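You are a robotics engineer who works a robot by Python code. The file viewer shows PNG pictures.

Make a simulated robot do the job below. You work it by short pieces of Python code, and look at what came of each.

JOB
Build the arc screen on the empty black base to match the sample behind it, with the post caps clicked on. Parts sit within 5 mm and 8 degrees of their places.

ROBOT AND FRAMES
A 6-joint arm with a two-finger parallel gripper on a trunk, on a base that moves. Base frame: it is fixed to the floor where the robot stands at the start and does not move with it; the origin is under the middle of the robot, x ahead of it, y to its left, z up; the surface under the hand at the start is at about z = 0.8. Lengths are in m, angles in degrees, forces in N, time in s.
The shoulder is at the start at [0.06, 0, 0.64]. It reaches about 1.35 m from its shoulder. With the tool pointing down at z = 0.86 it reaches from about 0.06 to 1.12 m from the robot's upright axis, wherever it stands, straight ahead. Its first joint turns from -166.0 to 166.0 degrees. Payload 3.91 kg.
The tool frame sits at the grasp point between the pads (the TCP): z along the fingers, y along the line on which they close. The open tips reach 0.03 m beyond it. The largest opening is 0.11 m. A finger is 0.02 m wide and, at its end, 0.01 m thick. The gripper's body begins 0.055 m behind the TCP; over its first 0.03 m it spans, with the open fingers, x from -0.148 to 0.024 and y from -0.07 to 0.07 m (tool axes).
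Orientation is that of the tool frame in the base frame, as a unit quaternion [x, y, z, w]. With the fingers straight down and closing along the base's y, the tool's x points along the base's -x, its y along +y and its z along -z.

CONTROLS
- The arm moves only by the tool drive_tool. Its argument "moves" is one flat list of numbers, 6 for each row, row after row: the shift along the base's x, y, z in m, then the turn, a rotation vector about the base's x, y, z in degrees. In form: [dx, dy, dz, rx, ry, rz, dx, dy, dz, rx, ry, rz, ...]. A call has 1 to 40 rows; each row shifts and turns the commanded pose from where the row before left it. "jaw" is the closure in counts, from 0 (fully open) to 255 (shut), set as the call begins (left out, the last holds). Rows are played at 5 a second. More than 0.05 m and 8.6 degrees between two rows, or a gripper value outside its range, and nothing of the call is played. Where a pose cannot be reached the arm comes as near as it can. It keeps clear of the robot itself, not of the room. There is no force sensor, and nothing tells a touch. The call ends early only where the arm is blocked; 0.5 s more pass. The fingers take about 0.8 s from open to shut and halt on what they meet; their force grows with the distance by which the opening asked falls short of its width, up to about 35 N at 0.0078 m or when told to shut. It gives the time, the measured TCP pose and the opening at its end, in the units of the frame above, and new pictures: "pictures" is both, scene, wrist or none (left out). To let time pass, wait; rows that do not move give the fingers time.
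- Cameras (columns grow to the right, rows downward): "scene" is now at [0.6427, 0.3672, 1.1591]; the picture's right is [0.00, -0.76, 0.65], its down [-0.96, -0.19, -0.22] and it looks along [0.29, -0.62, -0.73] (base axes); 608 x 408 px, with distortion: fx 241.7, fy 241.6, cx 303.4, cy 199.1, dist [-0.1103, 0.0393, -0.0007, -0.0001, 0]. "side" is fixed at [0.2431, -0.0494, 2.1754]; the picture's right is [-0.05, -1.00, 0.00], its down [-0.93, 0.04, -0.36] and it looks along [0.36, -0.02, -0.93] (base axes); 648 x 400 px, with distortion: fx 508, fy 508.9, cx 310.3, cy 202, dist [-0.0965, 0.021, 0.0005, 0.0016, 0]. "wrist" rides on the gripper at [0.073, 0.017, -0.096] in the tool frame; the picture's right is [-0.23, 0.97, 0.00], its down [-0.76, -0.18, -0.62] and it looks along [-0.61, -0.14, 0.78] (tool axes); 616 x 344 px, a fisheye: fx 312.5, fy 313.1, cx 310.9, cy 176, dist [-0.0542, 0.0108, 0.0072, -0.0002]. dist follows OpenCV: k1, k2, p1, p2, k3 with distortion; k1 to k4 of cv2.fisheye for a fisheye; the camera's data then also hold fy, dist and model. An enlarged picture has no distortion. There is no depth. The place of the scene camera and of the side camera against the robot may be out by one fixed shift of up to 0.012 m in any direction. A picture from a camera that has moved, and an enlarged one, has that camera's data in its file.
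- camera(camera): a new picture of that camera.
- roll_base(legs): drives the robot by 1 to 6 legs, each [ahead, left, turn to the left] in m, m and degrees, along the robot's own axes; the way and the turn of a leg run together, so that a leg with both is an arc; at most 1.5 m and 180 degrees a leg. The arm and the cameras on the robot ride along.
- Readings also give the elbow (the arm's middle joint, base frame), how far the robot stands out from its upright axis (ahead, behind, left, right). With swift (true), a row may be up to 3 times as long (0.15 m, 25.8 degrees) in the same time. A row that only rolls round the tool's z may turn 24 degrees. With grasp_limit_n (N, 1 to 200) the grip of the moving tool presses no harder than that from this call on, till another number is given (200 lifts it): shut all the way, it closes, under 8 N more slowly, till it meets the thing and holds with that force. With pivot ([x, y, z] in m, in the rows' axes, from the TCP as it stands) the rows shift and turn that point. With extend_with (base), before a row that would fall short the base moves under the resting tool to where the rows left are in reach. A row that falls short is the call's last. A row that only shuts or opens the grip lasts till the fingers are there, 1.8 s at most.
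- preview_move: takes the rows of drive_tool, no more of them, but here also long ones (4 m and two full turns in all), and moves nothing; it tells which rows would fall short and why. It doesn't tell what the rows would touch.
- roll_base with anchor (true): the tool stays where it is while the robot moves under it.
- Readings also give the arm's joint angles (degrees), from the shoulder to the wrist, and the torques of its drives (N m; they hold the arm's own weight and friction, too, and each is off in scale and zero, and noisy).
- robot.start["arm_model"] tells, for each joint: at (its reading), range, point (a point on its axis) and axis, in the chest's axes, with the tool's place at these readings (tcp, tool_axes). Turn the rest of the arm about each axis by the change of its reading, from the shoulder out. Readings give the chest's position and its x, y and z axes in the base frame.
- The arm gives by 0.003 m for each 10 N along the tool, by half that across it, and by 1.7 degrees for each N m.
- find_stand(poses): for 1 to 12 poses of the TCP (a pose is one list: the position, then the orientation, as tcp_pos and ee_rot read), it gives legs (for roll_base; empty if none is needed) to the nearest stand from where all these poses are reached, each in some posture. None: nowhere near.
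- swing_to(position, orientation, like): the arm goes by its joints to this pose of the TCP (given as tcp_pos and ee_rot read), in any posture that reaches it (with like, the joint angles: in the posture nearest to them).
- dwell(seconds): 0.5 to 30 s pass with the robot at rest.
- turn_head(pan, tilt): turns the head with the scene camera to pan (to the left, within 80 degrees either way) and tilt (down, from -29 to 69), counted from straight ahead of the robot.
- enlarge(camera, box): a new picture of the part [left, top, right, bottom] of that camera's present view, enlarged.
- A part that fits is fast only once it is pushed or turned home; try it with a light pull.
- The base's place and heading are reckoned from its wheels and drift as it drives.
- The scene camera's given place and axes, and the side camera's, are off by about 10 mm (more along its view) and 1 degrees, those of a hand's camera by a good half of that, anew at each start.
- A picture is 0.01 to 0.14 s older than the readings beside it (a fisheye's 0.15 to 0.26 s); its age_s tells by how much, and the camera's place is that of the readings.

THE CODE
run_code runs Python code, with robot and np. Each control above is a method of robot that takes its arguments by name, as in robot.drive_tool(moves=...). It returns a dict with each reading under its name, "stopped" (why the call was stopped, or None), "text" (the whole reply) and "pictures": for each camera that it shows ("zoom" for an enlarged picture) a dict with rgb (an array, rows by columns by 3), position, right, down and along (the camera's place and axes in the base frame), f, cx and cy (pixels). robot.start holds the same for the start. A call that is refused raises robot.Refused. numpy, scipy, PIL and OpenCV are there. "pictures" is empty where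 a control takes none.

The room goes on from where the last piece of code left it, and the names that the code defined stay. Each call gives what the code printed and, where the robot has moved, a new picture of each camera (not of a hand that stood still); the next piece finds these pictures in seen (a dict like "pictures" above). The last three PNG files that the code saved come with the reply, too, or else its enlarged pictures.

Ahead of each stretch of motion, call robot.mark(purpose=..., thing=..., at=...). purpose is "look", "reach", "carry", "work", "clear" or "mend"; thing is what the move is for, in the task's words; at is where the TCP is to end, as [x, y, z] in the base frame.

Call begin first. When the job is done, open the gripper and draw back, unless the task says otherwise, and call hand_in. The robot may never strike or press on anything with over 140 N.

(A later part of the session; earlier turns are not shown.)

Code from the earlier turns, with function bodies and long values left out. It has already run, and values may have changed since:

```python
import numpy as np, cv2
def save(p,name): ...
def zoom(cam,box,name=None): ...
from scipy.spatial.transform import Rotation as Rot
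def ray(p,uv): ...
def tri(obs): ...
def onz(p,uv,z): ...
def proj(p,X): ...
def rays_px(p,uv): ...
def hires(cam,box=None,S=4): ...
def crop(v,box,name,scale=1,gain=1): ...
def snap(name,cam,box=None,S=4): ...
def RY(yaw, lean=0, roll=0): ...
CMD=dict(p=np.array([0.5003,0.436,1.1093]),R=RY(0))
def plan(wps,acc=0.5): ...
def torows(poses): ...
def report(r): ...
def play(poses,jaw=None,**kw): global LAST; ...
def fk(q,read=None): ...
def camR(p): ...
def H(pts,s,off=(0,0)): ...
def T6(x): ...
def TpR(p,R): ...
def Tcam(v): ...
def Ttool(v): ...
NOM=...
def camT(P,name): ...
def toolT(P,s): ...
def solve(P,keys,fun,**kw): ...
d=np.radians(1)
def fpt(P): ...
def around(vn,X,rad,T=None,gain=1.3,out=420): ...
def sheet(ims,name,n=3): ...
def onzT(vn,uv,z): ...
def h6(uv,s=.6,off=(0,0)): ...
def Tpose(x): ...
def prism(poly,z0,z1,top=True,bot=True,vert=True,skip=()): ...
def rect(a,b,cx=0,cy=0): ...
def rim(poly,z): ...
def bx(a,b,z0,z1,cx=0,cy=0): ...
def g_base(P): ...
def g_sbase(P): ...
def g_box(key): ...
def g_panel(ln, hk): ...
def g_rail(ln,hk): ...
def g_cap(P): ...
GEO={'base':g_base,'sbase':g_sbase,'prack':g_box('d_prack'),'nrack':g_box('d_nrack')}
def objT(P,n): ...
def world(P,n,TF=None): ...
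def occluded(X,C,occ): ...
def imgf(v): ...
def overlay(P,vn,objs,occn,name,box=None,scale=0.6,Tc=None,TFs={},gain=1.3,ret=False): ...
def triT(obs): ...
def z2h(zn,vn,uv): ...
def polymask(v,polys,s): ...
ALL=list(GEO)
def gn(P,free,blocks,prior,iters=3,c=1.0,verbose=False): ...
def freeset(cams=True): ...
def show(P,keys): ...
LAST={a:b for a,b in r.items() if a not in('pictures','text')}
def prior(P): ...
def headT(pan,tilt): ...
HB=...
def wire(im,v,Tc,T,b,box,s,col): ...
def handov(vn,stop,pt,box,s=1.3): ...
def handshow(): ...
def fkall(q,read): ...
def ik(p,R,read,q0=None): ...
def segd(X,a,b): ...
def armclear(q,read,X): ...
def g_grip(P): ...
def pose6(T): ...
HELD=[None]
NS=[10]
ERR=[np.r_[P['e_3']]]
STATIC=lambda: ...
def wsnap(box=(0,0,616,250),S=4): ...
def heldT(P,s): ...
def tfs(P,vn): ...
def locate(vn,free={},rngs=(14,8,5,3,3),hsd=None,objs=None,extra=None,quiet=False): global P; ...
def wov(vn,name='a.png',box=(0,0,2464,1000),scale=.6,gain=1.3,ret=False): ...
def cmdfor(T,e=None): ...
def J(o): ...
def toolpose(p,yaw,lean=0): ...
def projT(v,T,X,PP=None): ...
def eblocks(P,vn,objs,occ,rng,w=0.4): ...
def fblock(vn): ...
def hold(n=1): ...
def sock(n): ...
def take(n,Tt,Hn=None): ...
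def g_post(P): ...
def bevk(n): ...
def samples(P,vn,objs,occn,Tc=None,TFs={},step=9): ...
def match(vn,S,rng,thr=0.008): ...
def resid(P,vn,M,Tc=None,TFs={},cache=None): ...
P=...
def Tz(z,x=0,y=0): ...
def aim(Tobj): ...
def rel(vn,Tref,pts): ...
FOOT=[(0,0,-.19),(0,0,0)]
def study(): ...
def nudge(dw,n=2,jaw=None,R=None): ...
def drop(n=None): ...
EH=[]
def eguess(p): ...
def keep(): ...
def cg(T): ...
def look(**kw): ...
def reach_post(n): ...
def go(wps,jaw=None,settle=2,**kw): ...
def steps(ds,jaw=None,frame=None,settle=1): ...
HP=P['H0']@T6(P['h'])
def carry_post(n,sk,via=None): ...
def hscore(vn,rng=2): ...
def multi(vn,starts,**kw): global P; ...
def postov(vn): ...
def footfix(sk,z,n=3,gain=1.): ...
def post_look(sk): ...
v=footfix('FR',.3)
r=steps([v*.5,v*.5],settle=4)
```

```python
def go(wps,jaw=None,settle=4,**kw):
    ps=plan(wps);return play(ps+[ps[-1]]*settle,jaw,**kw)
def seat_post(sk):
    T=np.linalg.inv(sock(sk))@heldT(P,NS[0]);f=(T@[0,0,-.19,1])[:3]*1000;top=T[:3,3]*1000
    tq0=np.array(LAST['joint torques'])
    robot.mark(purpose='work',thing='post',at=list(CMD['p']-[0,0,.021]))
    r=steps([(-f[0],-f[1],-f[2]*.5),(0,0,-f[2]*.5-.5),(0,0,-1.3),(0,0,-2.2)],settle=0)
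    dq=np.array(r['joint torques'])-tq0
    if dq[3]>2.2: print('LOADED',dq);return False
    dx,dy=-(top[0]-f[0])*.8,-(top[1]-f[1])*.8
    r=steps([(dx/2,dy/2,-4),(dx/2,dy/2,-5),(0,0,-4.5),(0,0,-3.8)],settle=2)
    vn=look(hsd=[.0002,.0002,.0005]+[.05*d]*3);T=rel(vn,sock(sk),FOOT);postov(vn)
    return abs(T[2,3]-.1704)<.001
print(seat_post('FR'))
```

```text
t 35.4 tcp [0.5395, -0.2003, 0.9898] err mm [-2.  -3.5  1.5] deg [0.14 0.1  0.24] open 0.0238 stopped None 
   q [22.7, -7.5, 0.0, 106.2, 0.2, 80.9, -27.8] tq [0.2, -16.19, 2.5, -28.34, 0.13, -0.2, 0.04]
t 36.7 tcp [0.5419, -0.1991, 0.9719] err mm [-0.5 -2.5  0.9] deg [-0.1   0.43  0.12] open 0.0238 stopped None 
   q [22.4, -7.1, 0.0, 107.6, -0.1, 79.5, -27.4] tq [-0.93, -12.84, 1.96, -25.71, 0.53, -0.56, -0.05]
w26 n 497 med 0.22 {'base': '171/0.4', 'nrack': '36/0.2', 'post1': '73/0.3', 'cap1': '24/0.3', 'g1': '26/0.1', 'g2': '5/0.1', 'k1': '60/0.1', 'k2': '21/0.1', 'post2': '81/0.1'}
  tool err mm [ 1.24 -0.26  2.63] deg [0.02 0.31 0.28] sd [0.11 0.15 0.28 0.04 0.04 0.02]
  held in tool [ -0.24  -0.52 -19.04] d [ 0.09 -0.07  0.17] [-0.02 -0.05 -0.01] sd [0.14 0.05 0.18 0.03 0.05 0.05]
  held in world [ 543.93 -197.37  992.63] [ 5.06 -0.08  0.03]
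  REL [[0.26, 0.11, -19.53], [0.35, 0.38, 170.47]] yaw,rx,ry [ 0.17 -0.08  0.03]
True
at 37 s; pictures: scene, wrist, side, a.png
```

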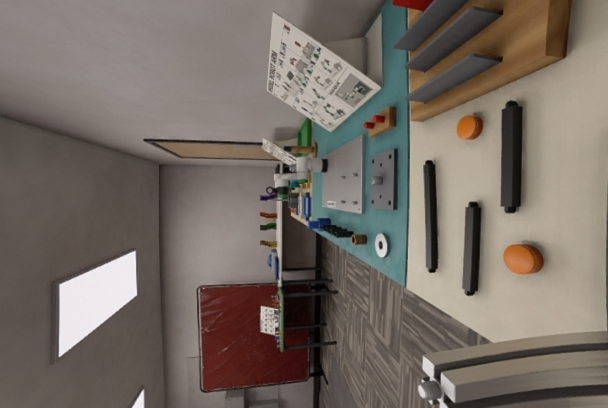

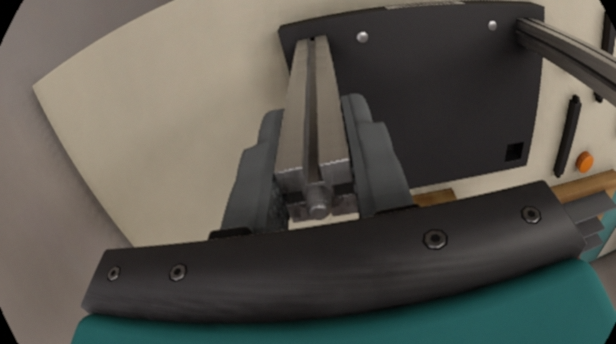

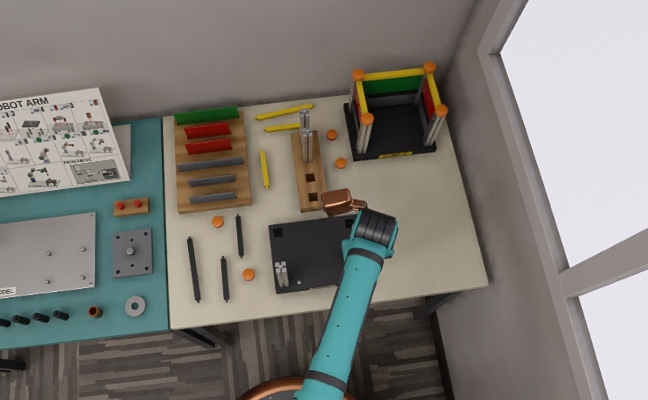

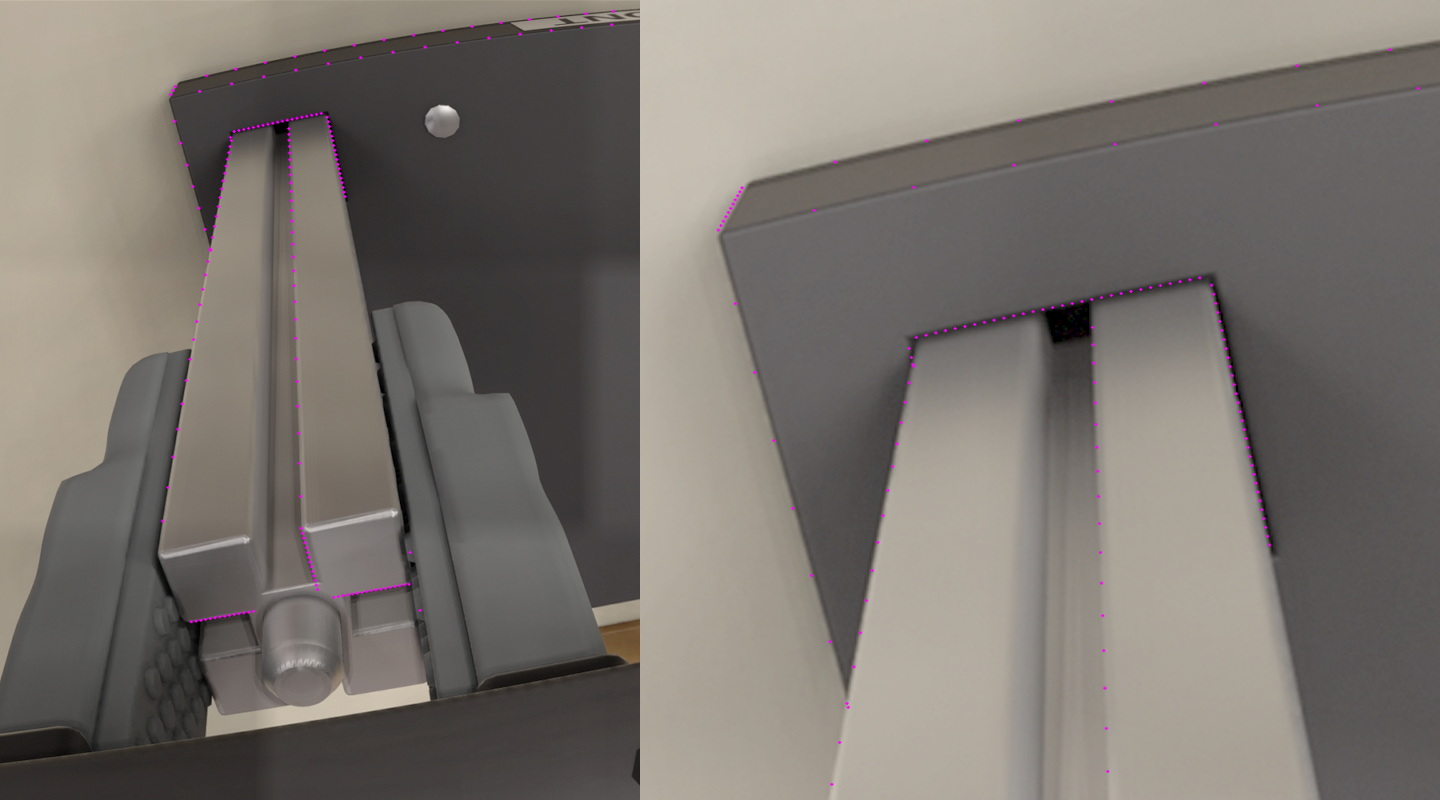

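```python
def release_post(n,sk,to):
    robot.mark(purpose='clear',thing='post',at=list(CMD['p']+[0,0,.09]))
    r=play(hold(),jaw=J(.05));HELD[0]=None;P['o_'+n]=pose6(sock(sk)@Tz(.1704))
def reach_post(n):
    o=P['o_'+n];G=toolpose([o[0],o[1],o[2]-.02],4.8);c=cg(G)
    robot.mark(purpose='reach',thing='post',at=list(G[:3,3]))
    r=go([dict(p=np.r_[CMD['p'][:2],1.065],b=.025,v=.2),dict(p=np.r_[c['p'][:2],1.065],R=c['R'],b=.025),dict(c,v=.12)],settle=1)
def carry_post(n,sk,via=None):
    r=play(hold(),jaw=255)
    assert .022<r['opening']<.026
    Hn=HP.copy();Hn[2,3]=-.0195;take(n,None,Hn)
    S_=sock(sk);c=cg(S_@Tz(.19+.004)@np.linalg.inv(Hn))
    robot.mark(purpose='carry',thing='post',at=list(S_[:3,3]+[0,0,.15]))
    up=CMD['p']+[0,0,.06]
    w=[dict(p=CMD['p']+[0,0,.033],v=.08),dict(p=up,b=.02,v=.15)]
    r=go(w+[dict(p=np.r_[c['p'][:2],up[2]-.005],R=c['R'],b=.025),dict(c,v=.06)])
    ERR[0]=eguess(c['p']);vn=wsnap();locate(vn,quiet=True,hsd=[.002,.0005,.002,.2*d,1*d,.3*d]);P['H0']=Hn;P['h']=np.zeros(6)
    multi(vn,[(0,0,0),(0,0,1.2),(0,0,-1.2),(1,0,0),(-1,0,0)],hsd=[.002,.0005,.002,.2*d,1*d,.3*d],rngs=(10,6,4,3,3));keep();rel(vn,S_,FOOT);postov(vn)
release_post('post2','FR',None);reach_post('post3');carry_post('post3','BL')
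```

```text
t 37.3 tcp [0.5416, -0.1988, 0.9704] err mm [-0.8 -2.2 -0.6] deg [-0.09  0.09  0.24] open 0.0499 stopped None 
   q [22.5, -7.3, 0.0, 107.9, 0.1, 78.9, -27.5] tq [0.64, -15.71, 2.08, -27.21, 0.28, -0.12, -0.04]
t 41.0 tcp [0.8788, -0.079, 0.9735] err mm [-1.7 -0.5  0.1] deg [-0.13 -0.03  0.09] open 0.0499 stopped None 
   q [5.5, 22.2, 0.0, 71.3, -0.1, 86.1, -10.5] tq [-0.06, -44.95, 2.16, -28.01, 0.15, -0.14, -0.05]
t 41.7 tcp [0.8784, -0.0799, 0.9744] err mm [-2.1 -1.4  1. ] deg [-0.24 -0.03 -0.03] open 0.0238 stopped None 
   q [5.5, 22.2, 0.0, 71.3, -0.2, 86.2, -10.4] tq [-0.12, -43.42, 2.25, -26.97, 0.3, -0.17, 0.1]
t 44.8 tcp [0.666, 0.0103, 0.9964] err mm [ 0.3 -3.8  0.5] deg [-0.01 -0.17  0.07] open 0.0238 stopped None 
   q [-1.1, 0.5, 0.0, 97.3, -0.1, 81.7, -3.8] tq [0.36, -24.2, 2.19, -28.79, 0.09, -0.09, -0.02]
   start (0, 0, 0) score 0.1363 [ -1.51  -0.53 -18.99]
   start (0, 0, 1.2) score 0.1144 [ -1.6   -0.58 -18.56]
   start (0, 0, -1.2) score 0.1364 [ -1.39  -0.51 -19.12]
   start (1, 0, 0) score 0.0804 [ -0.02  -0.31 -20.35]
   start (-1, 0, 0) score 0.1362 [ -1.57  -0.55 -18.91]
w27 n 689 med 0.27 {'base': '115/0.3', 'sbase': '75/0.4', 'prack': '76/0.3', 'nrack': '76/0.4', 'cap1': '24/0.1', 'post2': '33/0.3', 'cap3': '14/0.2', 'g1': '88/0.3', 'g2': '12/0.3', 'k1': '54/0.2', 'k3': '19/0.6', 'y1': '11/1.6', 'post3': '92/0.1'}
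  tool err mm [ 0.38 -0.83  1.36] deg [-0.02 -0.09  0.16] sd [0.14 0.14 0.09 0.03 0.04 0.02]
  held in tool [ -1.59  -0.54 -18.89] d [ 1.31 -0.03 -1.8 ] [-0.01 -0.1   0.1 ] sd [0.51 0.11 0.6  0.04 0.13 0.21]
  held in world [ 667.54   12.86 1016.12] [ 5.04 -0.17 -0.23]
  REL [[2.19, -1.26, 3.96], [1.44, -0.69, 193.96]] yaw,rx,ry [ 0.15 -0.17 -0.23]
at 45 s; pictures: scene, wrist, side, a.png
```

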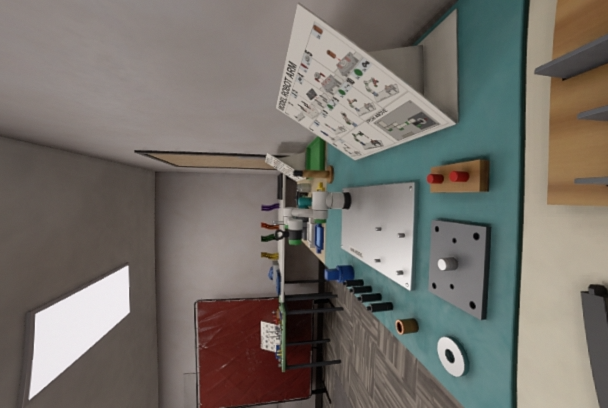

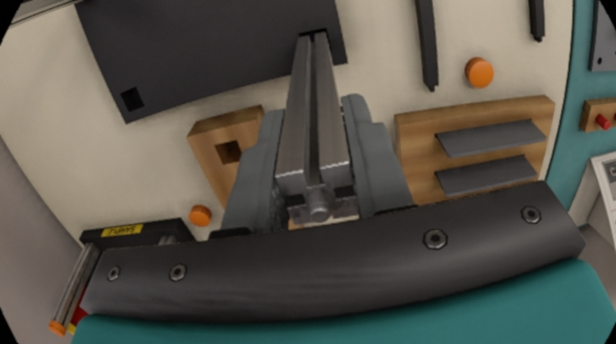

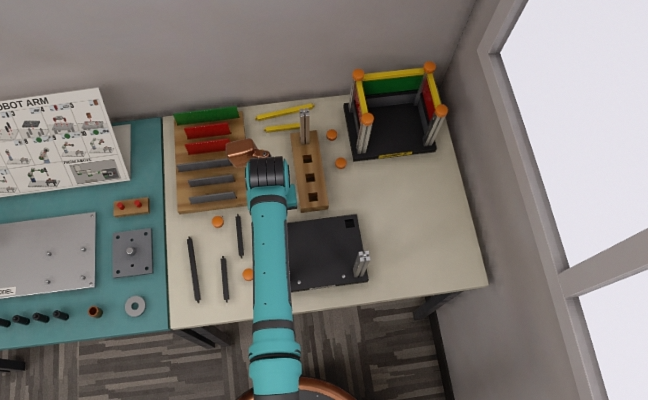

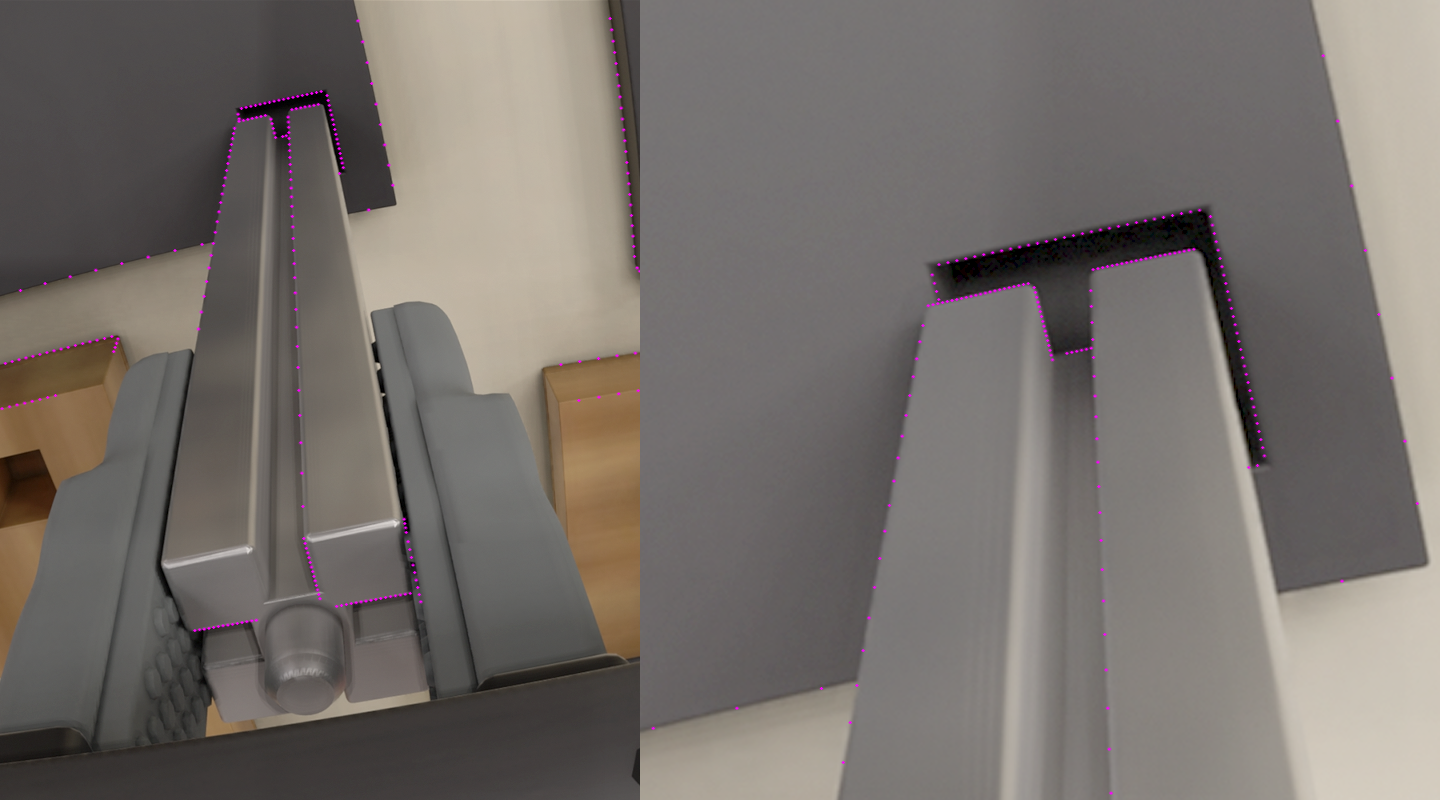

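```python
def centre_seat(sk):
    v=footfix(sk,.4);r=steps([v*[.6,.6,.4],v*[.4,.4,.4],v*[0,0,.2]],settle=4)
    f=post_look(sk)
    if max(abs(f[0]),abs(f[1]))<.65 and f[2]>-.2: return seat_post(sk)
    return None
print(centre_seat('BL'))
```

```text
t 46.3 tcp [0.6626, 0.0107, 0.9939] err mm [-0.8 -4.5  1.6] deg [-0.01 -0.17  0.07] open 0.0238 stopped None 
   q [-1.2, 0.3, 0.0, 97.8, -0.1, 81.3, -3.7] tq [0.49, -24.32, 2.45, -28.85, 0.19, -0.15, -0.03]
w28 n 657 med 0.26 {'base': '116/0.3', 'sbase': '52/0.3', 'prack': '74/0.3', 'nrack': '76/0.3', 'cap1': '24/0.1', 'post2': '37/0.4', 'cap3': '12/0.1', 'g1': '89/0.3', 'g2': '7/0.2', 'k1': '56/0.2', 'k3': '20/0.6', 'y1': '2/1.6', 'post3': '92/0.1'}
  tool err mm [ 0.38 -0.5   1.54] deg [-0.02 -0.08  0.16] sd [0.14 0.14 0.09 0.03 0.04 0.02]
  held in tool [ -1.59  -0.54 -18.89] d [ 1.31 -0.03 -1.8 ] [-0.01 -0.1   0.1 ] sd [0.13 0.05 0.16 0.03 0.04 0.05]
  held in world [ 665.25   14.25 1012.74] [ 5.04 -0.16 -0.22]
  REL [[0.01, 0.36, 0.58], [-0.73, 0.9, 190.58]] yaw,rx,ry [ 0.15 -0.16 -0.22]
t 47.5 tcp [0.6623, 0.0117, 0.9881] err mm [-1.1 -3.1  0.4] deg [-0.13 -0.17  0.07] open 0.0238 stopped None 
   q [-1.2, 0.3, 0.0, 98.3, -0.1, 80.8, -3.7] tq [1.0, -23.94, 1.72, -28.21, 0.12, -0.27, -0.13]
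t 48.7 tcp [0.6625, 0.012, 0.9739] err mm [-1.5 -2.4  3.5] deg [-0.14  0.06  0.07] open 0.0238 stopped None 
   q [-1.2, 0.5, 0.0, 99.7, -0.1, 79.3, -3.7] tq [0.77, -21.43, 2.34, -26.33, 0.17, -0.21, -0.06]
w29 n 611 med 0.25 {'base': '123/0.3', 'sbase': '41/0.2', 'prack': '69/0.3', 'nrack': '72/0.4', 'cap1': '24/0.2', 'post2': '33/0.3', 'cap3': '3/0.2', 'g1': '90/0.3', 'g2': '1/0.6', 'k1': '60/0.2', 'k3': '22/0.5', 'post3': '73/0.1'}
  tool err mm [-0.05 -0.11  3.04] deg [-0.01 -0.01  0.15] sd [0.13 0.12 0.08 0.03 0.04 0.02]
  held in tool [ -1.6   -0.55 -18.89] d [ 1.31 -0.04 -1.8 ] [-0.01 -0.1   0.1 ] sd [0.16 0.05 0.19 0.03 0.05 0.05]
  held in world [665.5   13.9  992.35] [ 5.03 -0.15 -0.15]
  REL [[-0.02, 0.02, -19.8], [-0.51, 0.52, 170.19]] yaw,rx,ry [ 0.14 -0.15 -0.15]
True
at 49 s; pictures: scene, wrist, side, a.png
```

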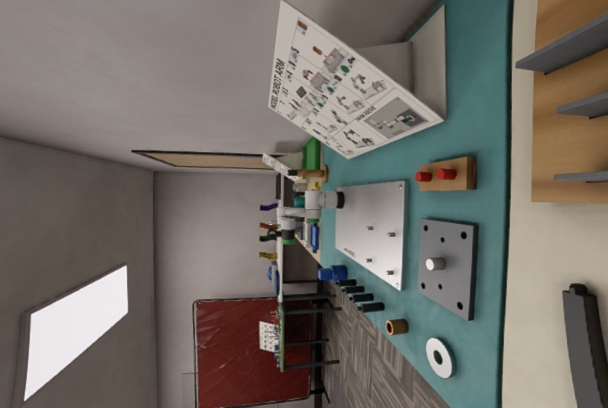

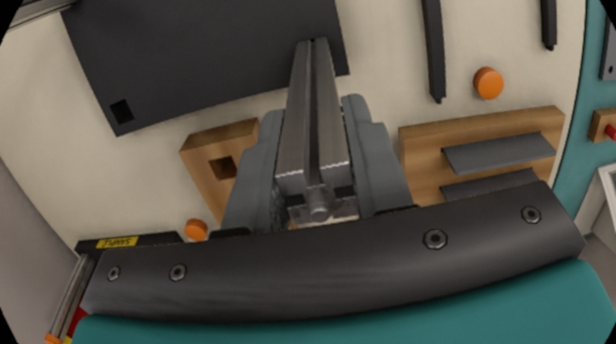

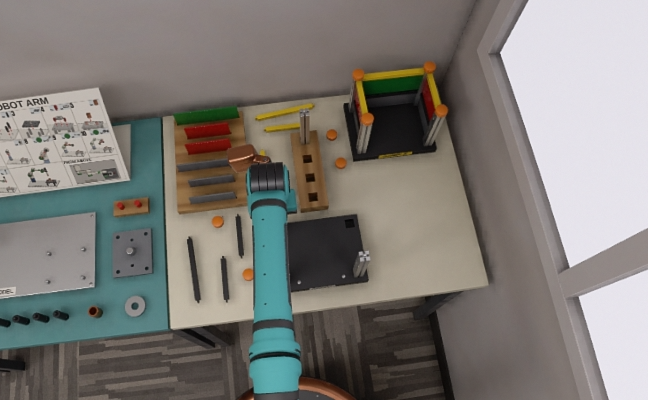

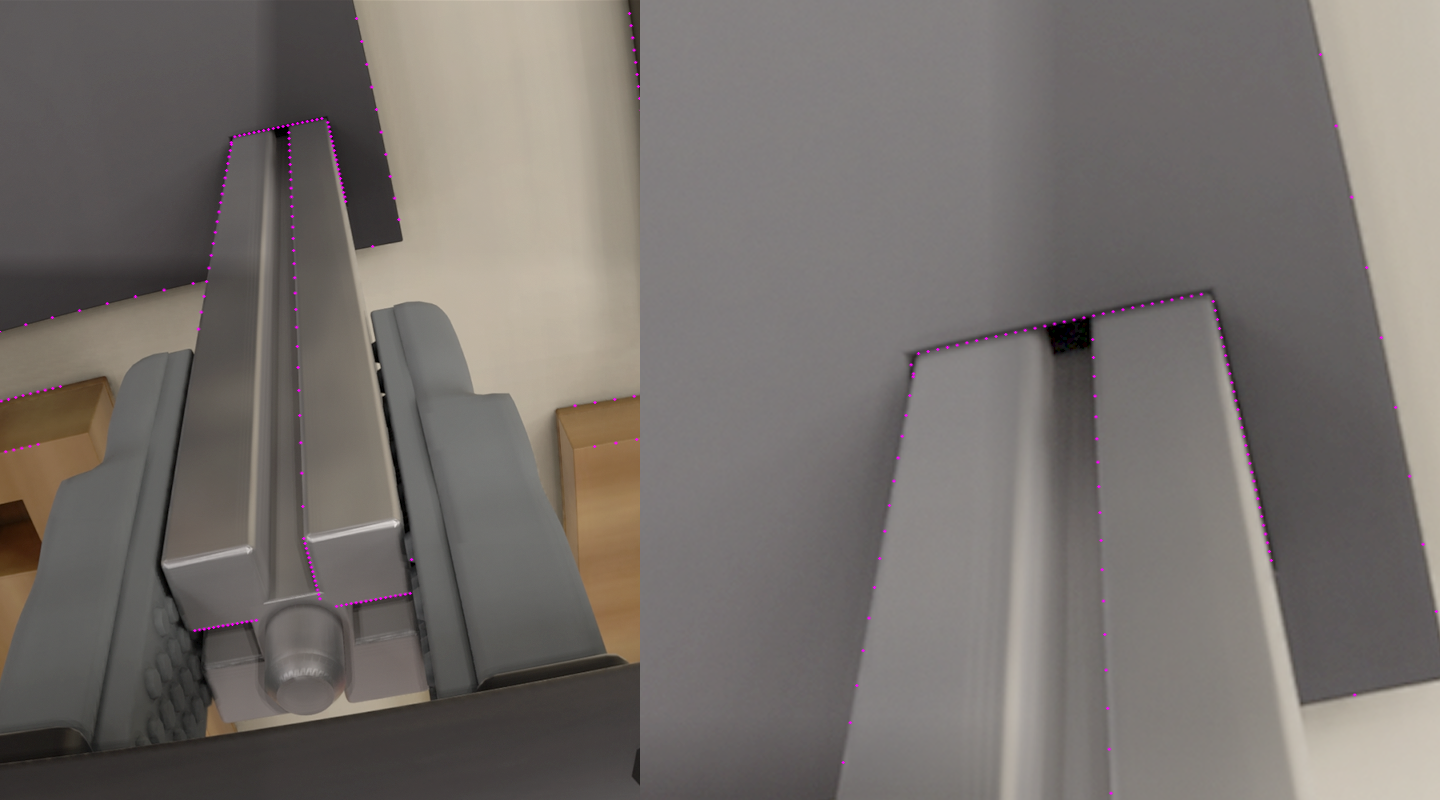

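```python
def surf(b,h=.005):
    g=[np.linspace(b[i],b[i+3],max(2,int(np.ceil((b[i+3]-b[i])/h))+1)) for i in range(3)]
    X=np.stack(np.meshgrid(*g,indexing='ij'),-1);m=np.ones(X.shape[:3],bool);m[1:-1,1:-1,1:-1]=False
    return X[m]
def handpts(o):
    Tw=NOM['wrist']@T6(P['m_wrist']);out={}
    for k,b in HB.items():
        if k in('fL','fR'): continue
        T=headT(80,0) if k=='head' else Tw if k=='wcam' else np.eye(4);out[k]=surf(b)@T[:3,:3].T+T[:3,3]
    f=np.vstack([surf([-.01,o/2,.005,.01,o/2+.011,.03],.003),surf([-.01,o/2,-.04,.01,o/2+.017,.005],.004),surf([-.015,o/2,-.06,.015,o/2+.017,-.04])])
    out['fing']=np.vstack([f,f*[1,-1,1]]);return out
WALLN=np.array([np.cos(np.radians(4.9)),np.sin(np.radians(4.9)),0]);WALLD=WALLN@[1.1149,-.2203,0]
def envboxes(skip=()):
    E=[]
    for n in ALL:
        if n in skip or n==HELD[0]: continue
        _,B,T=world(P,n);B=np.array(B)
        if 'post' in n: B=np.array([bx(.012,.012,-.19,0),bx(.004,.004,0,.01)])
        if 'cap' in n: B=np.array([bx(.016,.016,-.013,0)])
        E+=[(n,T,b) for b in B]
    E.append(('table',np.eye(4),np.array([.42,-.56,.77,1.2,1.2,P['zt'][0]])))
    E.append(('wall',Tpose([0,0,0,np.radians(4.9),0,0]),np.array([WALLD,-2,0,WALLD+.1,2,3])))
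    E.append(('sign',np.eye(4),np.array([.82,.41,.8,1.06,.9,1.06])))
    return E
def clear(poses,o,skip=(),lim=.015,heldskip=()):
    HPs=handpts(o)
    if HELD[0]:
        Th=P['H0']@T6(P['h']);HPs['held']=np.vstack([surf(b,.004) for b in GEO[HELD[0]](P)[1]])@Th[:3,:3].T+Th[:3,3]
    E=envboxes(skip);best={}
    ps=[(CMD['p'],CMD['R'])]+list(poses) if isinstance(poses,list) else [poses];dense=[ps[0]]
    for (a,A),(b,B_) in zip(ps[:-1],ps[1:]):
        rv=(B_*A.inv()).as_rotvec();k=int(max(np.linalg.norm(b-a)/.012,np.linalg.norm(rv)/.08))+1
        dense+=[(a+(b-a)*t,Rot.from_rotvec(rv*t)*A) for t in (np.arange(k)+1)/k]
    for i,(p,R) in enumerate(dense):
        for k,X in HPs.items():
            W=R.apply(X)+p;c=W.mean(0);rad=np.linalg.norm(W-c,axis=1).max()
            for n,T,b in E:
                if k=='held' and n in heldskip: continue
                q=(c-T[:3,3])@T[:3,:3]
                if np.linalg.norm(np.maximum(np.maximum(b[:3]-q,q-b[3:]),0))>rad+lim: continue
                q=(W-T[:3,3])@T[:3,:3];D=np.maximum(b[:3]-q,q-b[3:]);dd=(np.linalg.norm(np.maximum(D,0),axis=1)+np.minimum(D.max(1),0)).min()
                if dd<lim and dd<best.get((k,n),(9,))[0]: best[k,n]=(dd,i/max(1,len(dense)-1))
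    return {'%s-%s'%k:(round(float(v[0])*1000,1),round(v[1],2)) for k,v in best.items()}
o=P['o_post4'];print(clear((np.r_[o[:2],.973],RY(4.8)),.05,lim=.04))
release_post('post3','BL',None);reach_post('post4');carry_post('post4','BR')
```

```text
{'head-wall': (35.0, 0.0), 'rail-post4': (24.8, 0.0), 'fing-post4': (12.9, 0.0), 'held-prack': (-15.6, 0.0), 'held-post4': (-10.7, 0.0), 'held-table': (2.8, 0.0)}
t 49.3 tcp [0.6623, 0.0115, 0.971] err mm [-1.7 -2.9  0.6] deg [-0.14  0.17  0.07] open 0.0499 stopped None 
   q [-1.2, 0.5, 0.0, 99.9, -0.1, 79.2, -3.7] tq [0.11, -23.82, 1.86, -27.07, 0.08, -0.23, 0.03]
t 52.7 tcp [0.9398, -0.0761, 0.9734] err mm [-0.5 -3.1  0.2] deg [ 0.11 -0.01  0.13] open 0.0499 stopped None 
   q [5.0, 29.1, 0.0, 60.6, 0.1, 90.0, -9.9] tq [0.87, -50.55, 1.79, -27.59, 0.27, -0.19, -0.07]
t 53.6 tcp [0.9396, -0.0769, 0.9746] err mm [-0.7 -3.9  1.4] deg [0.22 0.11 0.13] open 0.0238 stopped None 
   q [5.0, 29.2, 0.0, 60.5, 0.1, 90.2, -9.9] tq [0.46, -51.43, 2.03, -28.23, -0.02, -0.15, 0.02]
t 57.3 tcp [0.6808, -0.189, 0.9973] err mm [-1.7 -3.9  0.9] deg [ 0.02 -0.12  0.02] open 0.0238 stopped None 
   q [17.0, 4.8, 0.0, 92.2, 0.3, 82.6, -22.0] tq [-0.08, -28.6, 1.87, -28.54, 0.25, -0.11, -0.01]
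   start (0, 0, 0) score 0.1289 [ -0.37  -0.53 -19.33]
   start (0, 0, 1.2) score 0.1289 [ -0.4   -0.54 -19.29]
   start (0, 0, -1.2) score 0.1100 [ -0.28  -0.46 -20.66]
   start (1, 0, 0) score 0.1089 [  0.65  -0.34 -20.51]
   start (-1, 0, 0) score 0.1114 [ -1.49  -0.64 -19.23]
w30 n 659 med 0.30 {'base': '80/0.6', 'sbase': '25/0.4', 'prack': '87/0.3', 'nrack': '66/0.3', 'post3': '88/0.6', 'cap3': '2/2.3', 'g1': '38/0.3', 'g2': '49/0.5', 'g3': '32/0.3', 'r1': '26/0.3', 'k1': '28/0.5', 'y1': '38/0.1', 'post4': '100/0.1'}
  tool err mm [ 0.57 -1.35  1.8 ] deg [ 0.21 -0.07  0.08] sd [0.11 0.14 0.23 0.03 0.04 0.02]
  held in tool [ -0.36  -0.53 -19.33] d [ 0.07 -0.02 -0.17] [ 0.06 -0.18  0.07] sd [0.31 0.09 0.38 0.04 0.09 0.21]
  held in world [ 683.42 -187.07 1017.53] [ 4.98  0.22 -0.25]
  REL [[1.03, -0.5, 5.38], [0.21, -1.24, 195.37]] yaw,rx,ry [ 0.09  0.22 -0.25]
at 57 s; pictures: scene, wrist, side, a.png
```

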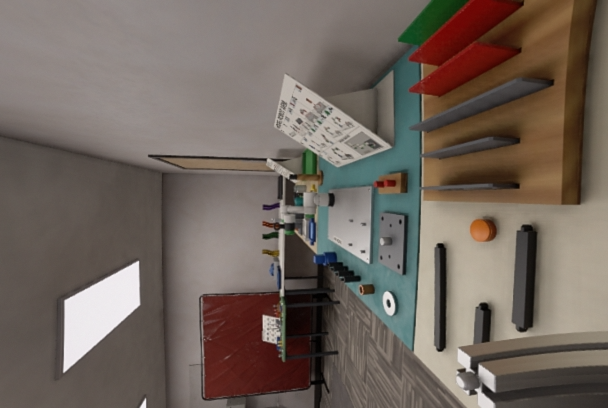

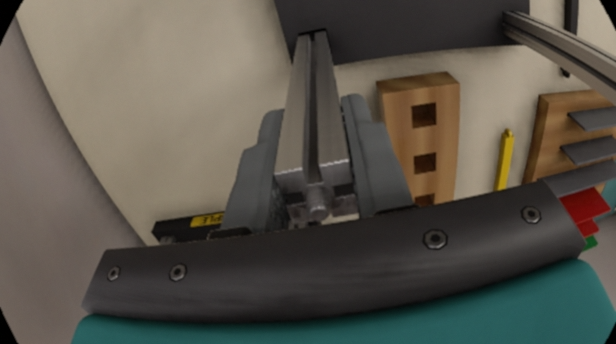

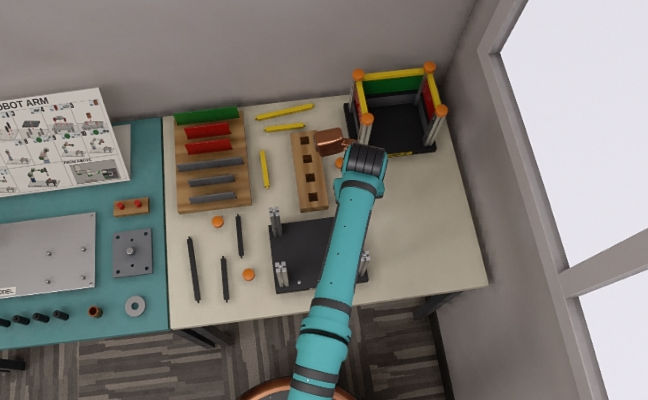

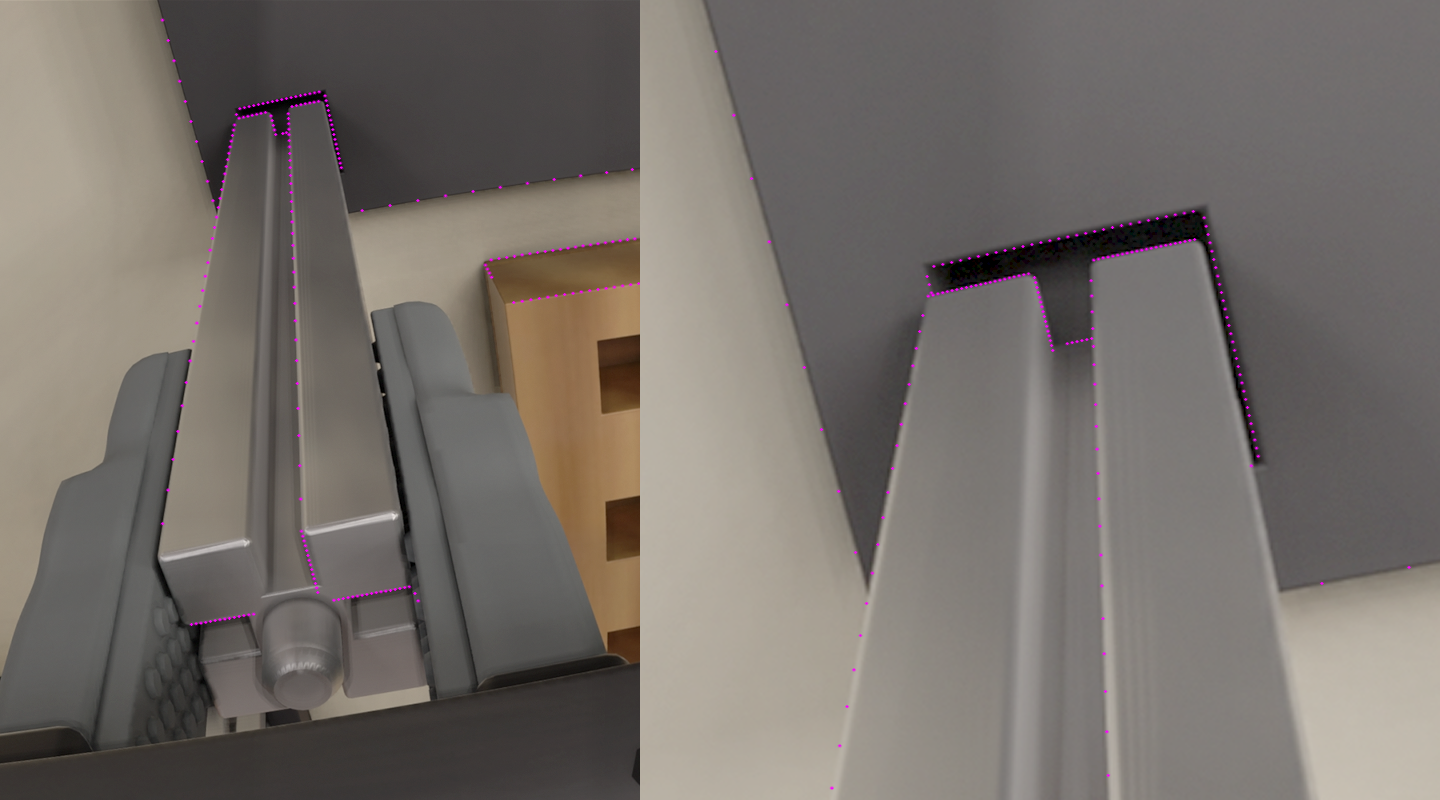

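```python
print(centre_seat('BR'))
```

```text
t 58.8 tcp [0.6793, -0.1877, 0.992] err mm [-2.2 -3.   0.6] deg [ 0.02 -0.12  0.02] open 0.0238 stopped None 
   q [17.0, 4.6, 0.0, 93.0, 0.3, 82.0, -21.9] tq [0.38, -28.07, 2.45, -28.65, 0.22, -0.07, -0.02]
w31 n 602 med 0.30 {'base': '70/0.5', 'sbase': '13/0.3', 'prack': '84/0.2', 'nrack': '63/0.3', 'post3': '86/0.5', 'g1': '36/0.3', 'g2': '47/0.4', 'g3': '30/0.3', 'r1': '24/0.4', 'k1': '27/0.5', 'y1': '35/0.1', 'post4': '87/0.1'}
  tool err mm [ 0.15 -0.18  1.12] deg [ 0.19 -0.05  0.06] sd [0.11 0.16 0.23 0.04 0.04 0.02]
  held in tool [ -0.37  -0.53 -19.32] d [ 0.08 -0.02 -0.18] [ 0.05 -0.18  0.07] sd [0.13 0.05 0.16 0.03 0.05 0.05]
  held in world [ 681.95 -185.49 1011.87] [ 4.96  0.19 -0.23]
  REL [[-0.35, 1.11, -0.29], [-1.12, 0.46, 189.71]] yaw,rx,ry [ 0.07  0.19 -0.23]
None
at 59 s; pictures: scene, wrist, side, a.png
```

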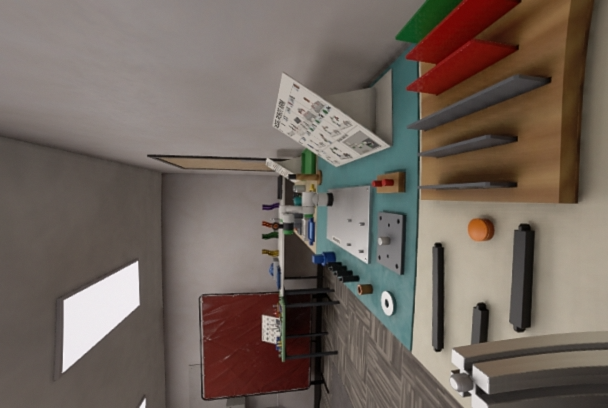

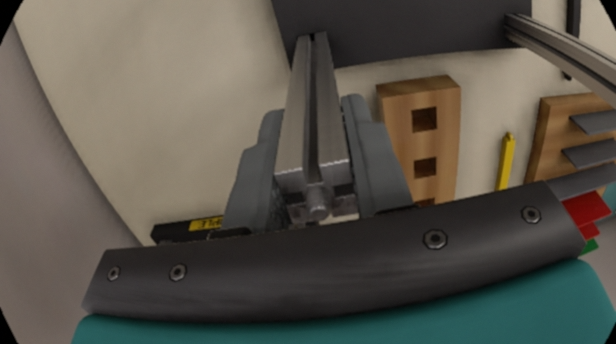

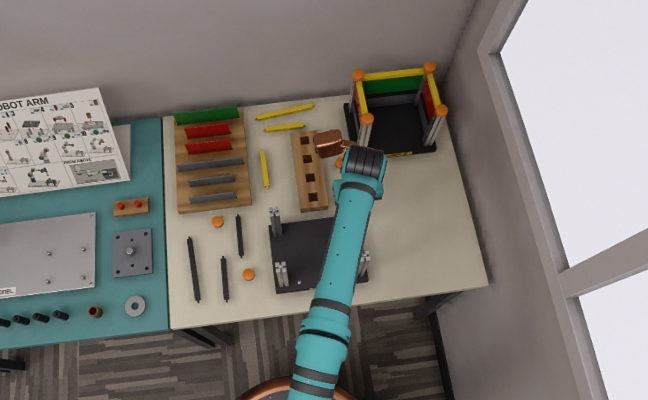

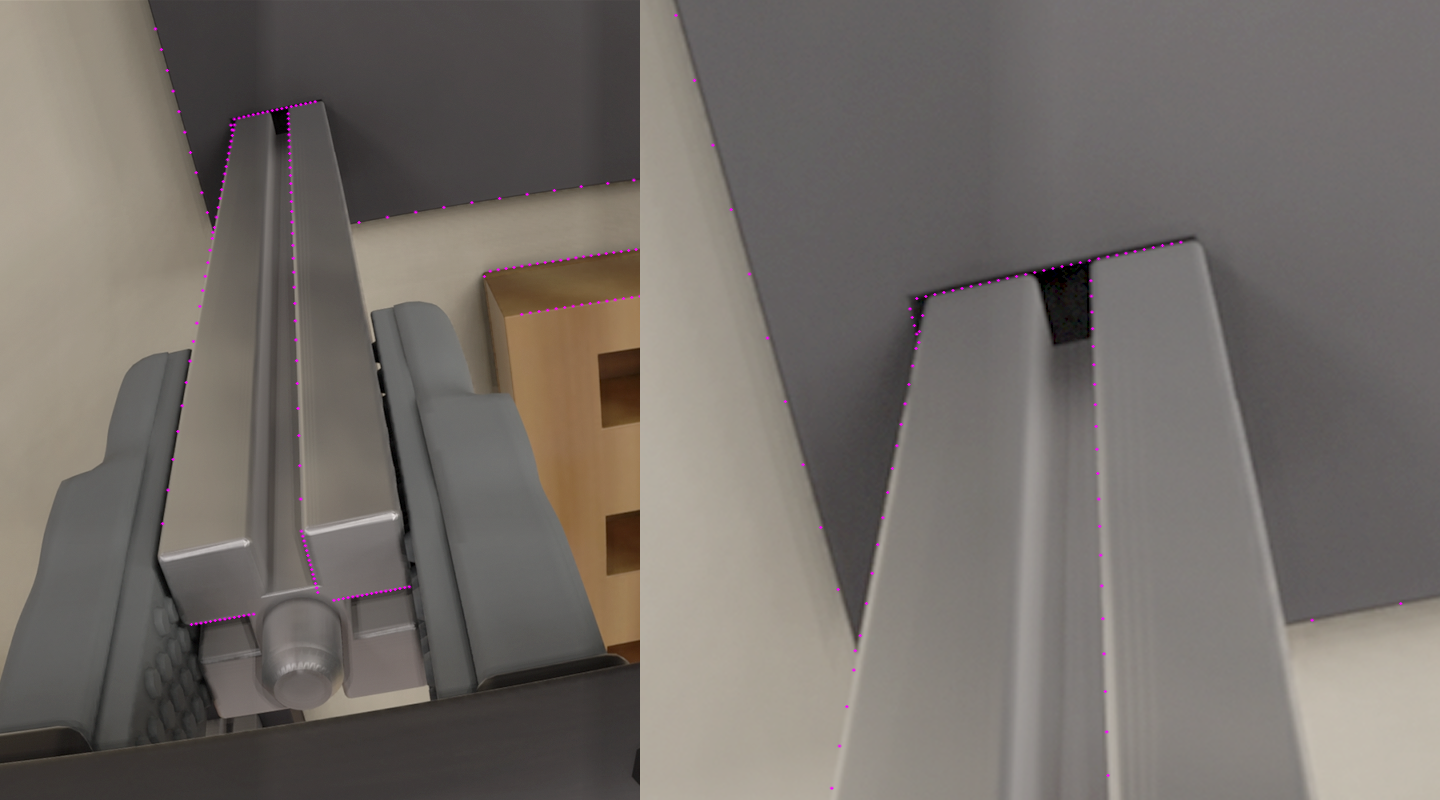

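```python
r=steps([(.2,-.65,.15),(.15,-.55,.15)],settle=3)
f=post_look('BR')
if max(abs(f[0]),abs(f[1]))<.6: print(seat_post('BR'))
```

```text
t 59.9 tcp [0.6795, -0.1883, 0.9924] err mm [-2.4 -2.4  0.7] deg [ 0.02 -0.12  0.02] open 0.0238 stopped None 
   q [17.0, 4.8, 0.0, 92.8, 0.3, 82.0, -21.9] tq [0.32, -28.07, 2.44, -27.97, 0.22, -0.07, -0.06]
w32 n 631 med 0.31 {'base': '81/0.6', 'sbase': '13/0.4', 'prack': '84/0.3', 'nrack': '65/0.4', 'post3': '85/0.5', 'cap3': '1/2.6', 'g1': '36/0.3', 'g2': '46/0.4', 'g3': '31/0.4', 'r1': '25/0.3', 'k1': '29/0.4', 'y1': '35/0.1', 'post4': '100/0.1'}
  tool err mm [0.75 0.19 0.94] deg [ 0.2  -0.07  0.08] sd [0.11 0.14 0.23 0.04 0.04 0.02]
  held in tool [ -0.37  -0.52 -19.33] d [ 0.08 -0.02 -0.17] [ 0.05 -0.18  0.07] sd [0.12 0.05 0.15 0.03 0.04 0.05]
  held in world [ 682.99 -186.27 1011.99] [ 4.97  0.2  -0.24]
  REL [[0.65, 0.26, -0.17], [-0.15, -0.41, 189.83]] yaw,rx,ry [ 0.09  0.2  -0.24]
at 60 s; pictures: scene, wrist, side, a.png
```

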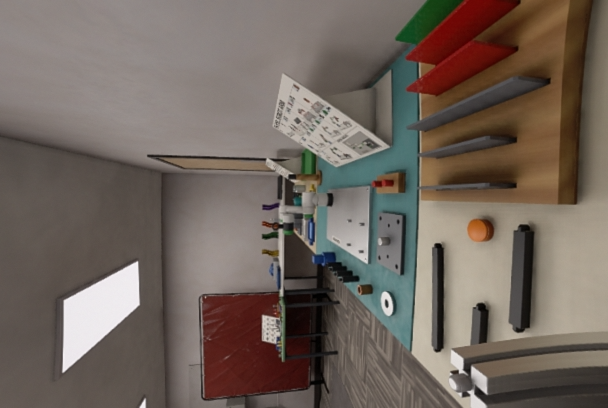

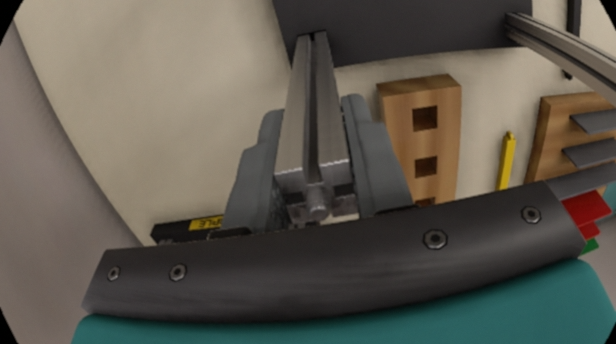

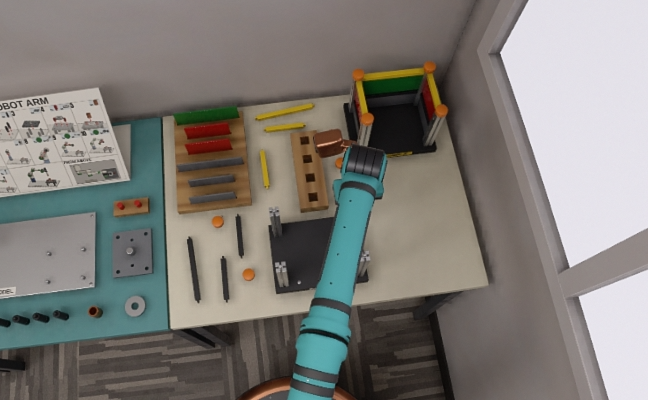

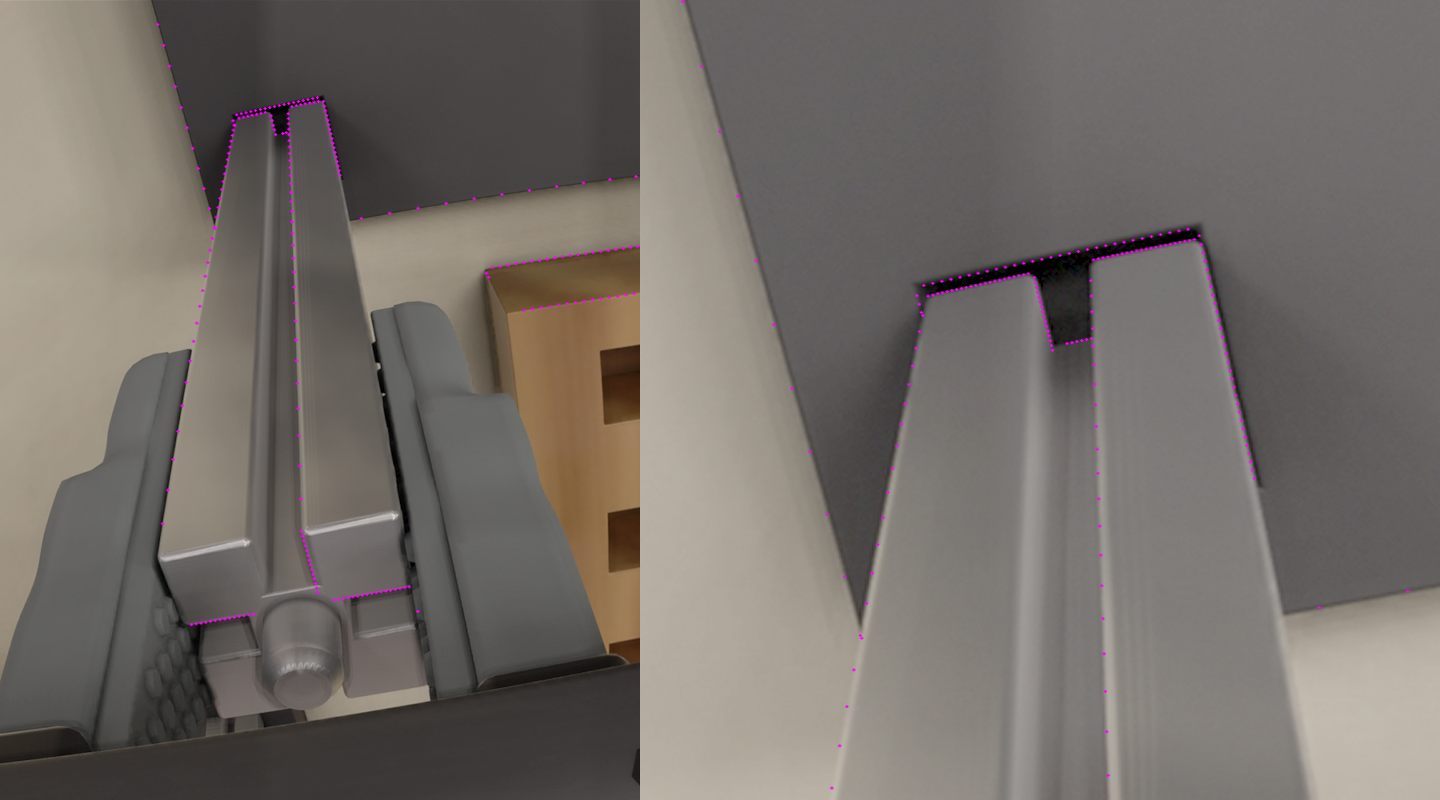

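```python
print(seat_post('BR'))
```

```text
t 61.1 tcp [0.6792, -0.1884, 0.9893] err mm [-2.1 -2.2  1.4] deg [ 0.25 -0.11 -0.09] open 0.0238 stopped None 
   q [17.1, 4.6, 0.0, 93.4, 0.3, 81.5, -22.0] tq [-0.04, -28.67, 1.97, -28.27, 0.04, -0.17, -0.04]
t 62.4 tcp [0.6798, -0.1891, 0.9721] err mm [-2.1 -3.5  1.5] deg [ 0.02 -0.12  0.02] open 0.0238 stopped None 
   q [17.0, 4.8, 0.0, 94.8, 0.2, 79.9, -21.9] tq [-0.05, -24.9, 2.28, -26.59, 0.16, 0.05, -0.07]
w33 n 555 med 0.37 {'base': '85/0.5', 'sbase': '8/0.3', 'prack': '80/0.3', 'nrack': '59/0.4', 'post3': '74/0.5', 'g1': '30/0.5', 'g2': '41/0.4', 'g3': '24/0.3', 'r1': '18/0.4', 'k1': '30/0.4', 'y1': '26/0.8', 'post4': '80/0.1'}
  tool err mm [-0.02  0.13  2.81] deg [ 0.13 -0.11  0.06] sd [0.12 0.13 0.23 0.04 0.04 0.03]
  held in tool [ -0.37  -0.53 -19.32] d [ 0.08 -0.02 -0.17] [ 0.05 -0.18  0.07] sd [0.15 0.05 0.18 0.03 0.05 0.05]
  held in world [ 682.17 -186.05  992.73] [ 4.95  0.13 -0.27]
  REL [[-0.03, 0.31, -19.43], [-0.94, -0.12, 170.57]] yaw,rx,ry [ 0.06  0.13 -0.27]
True
at 62 s; pictures: scene, wrist, side, a.png
```

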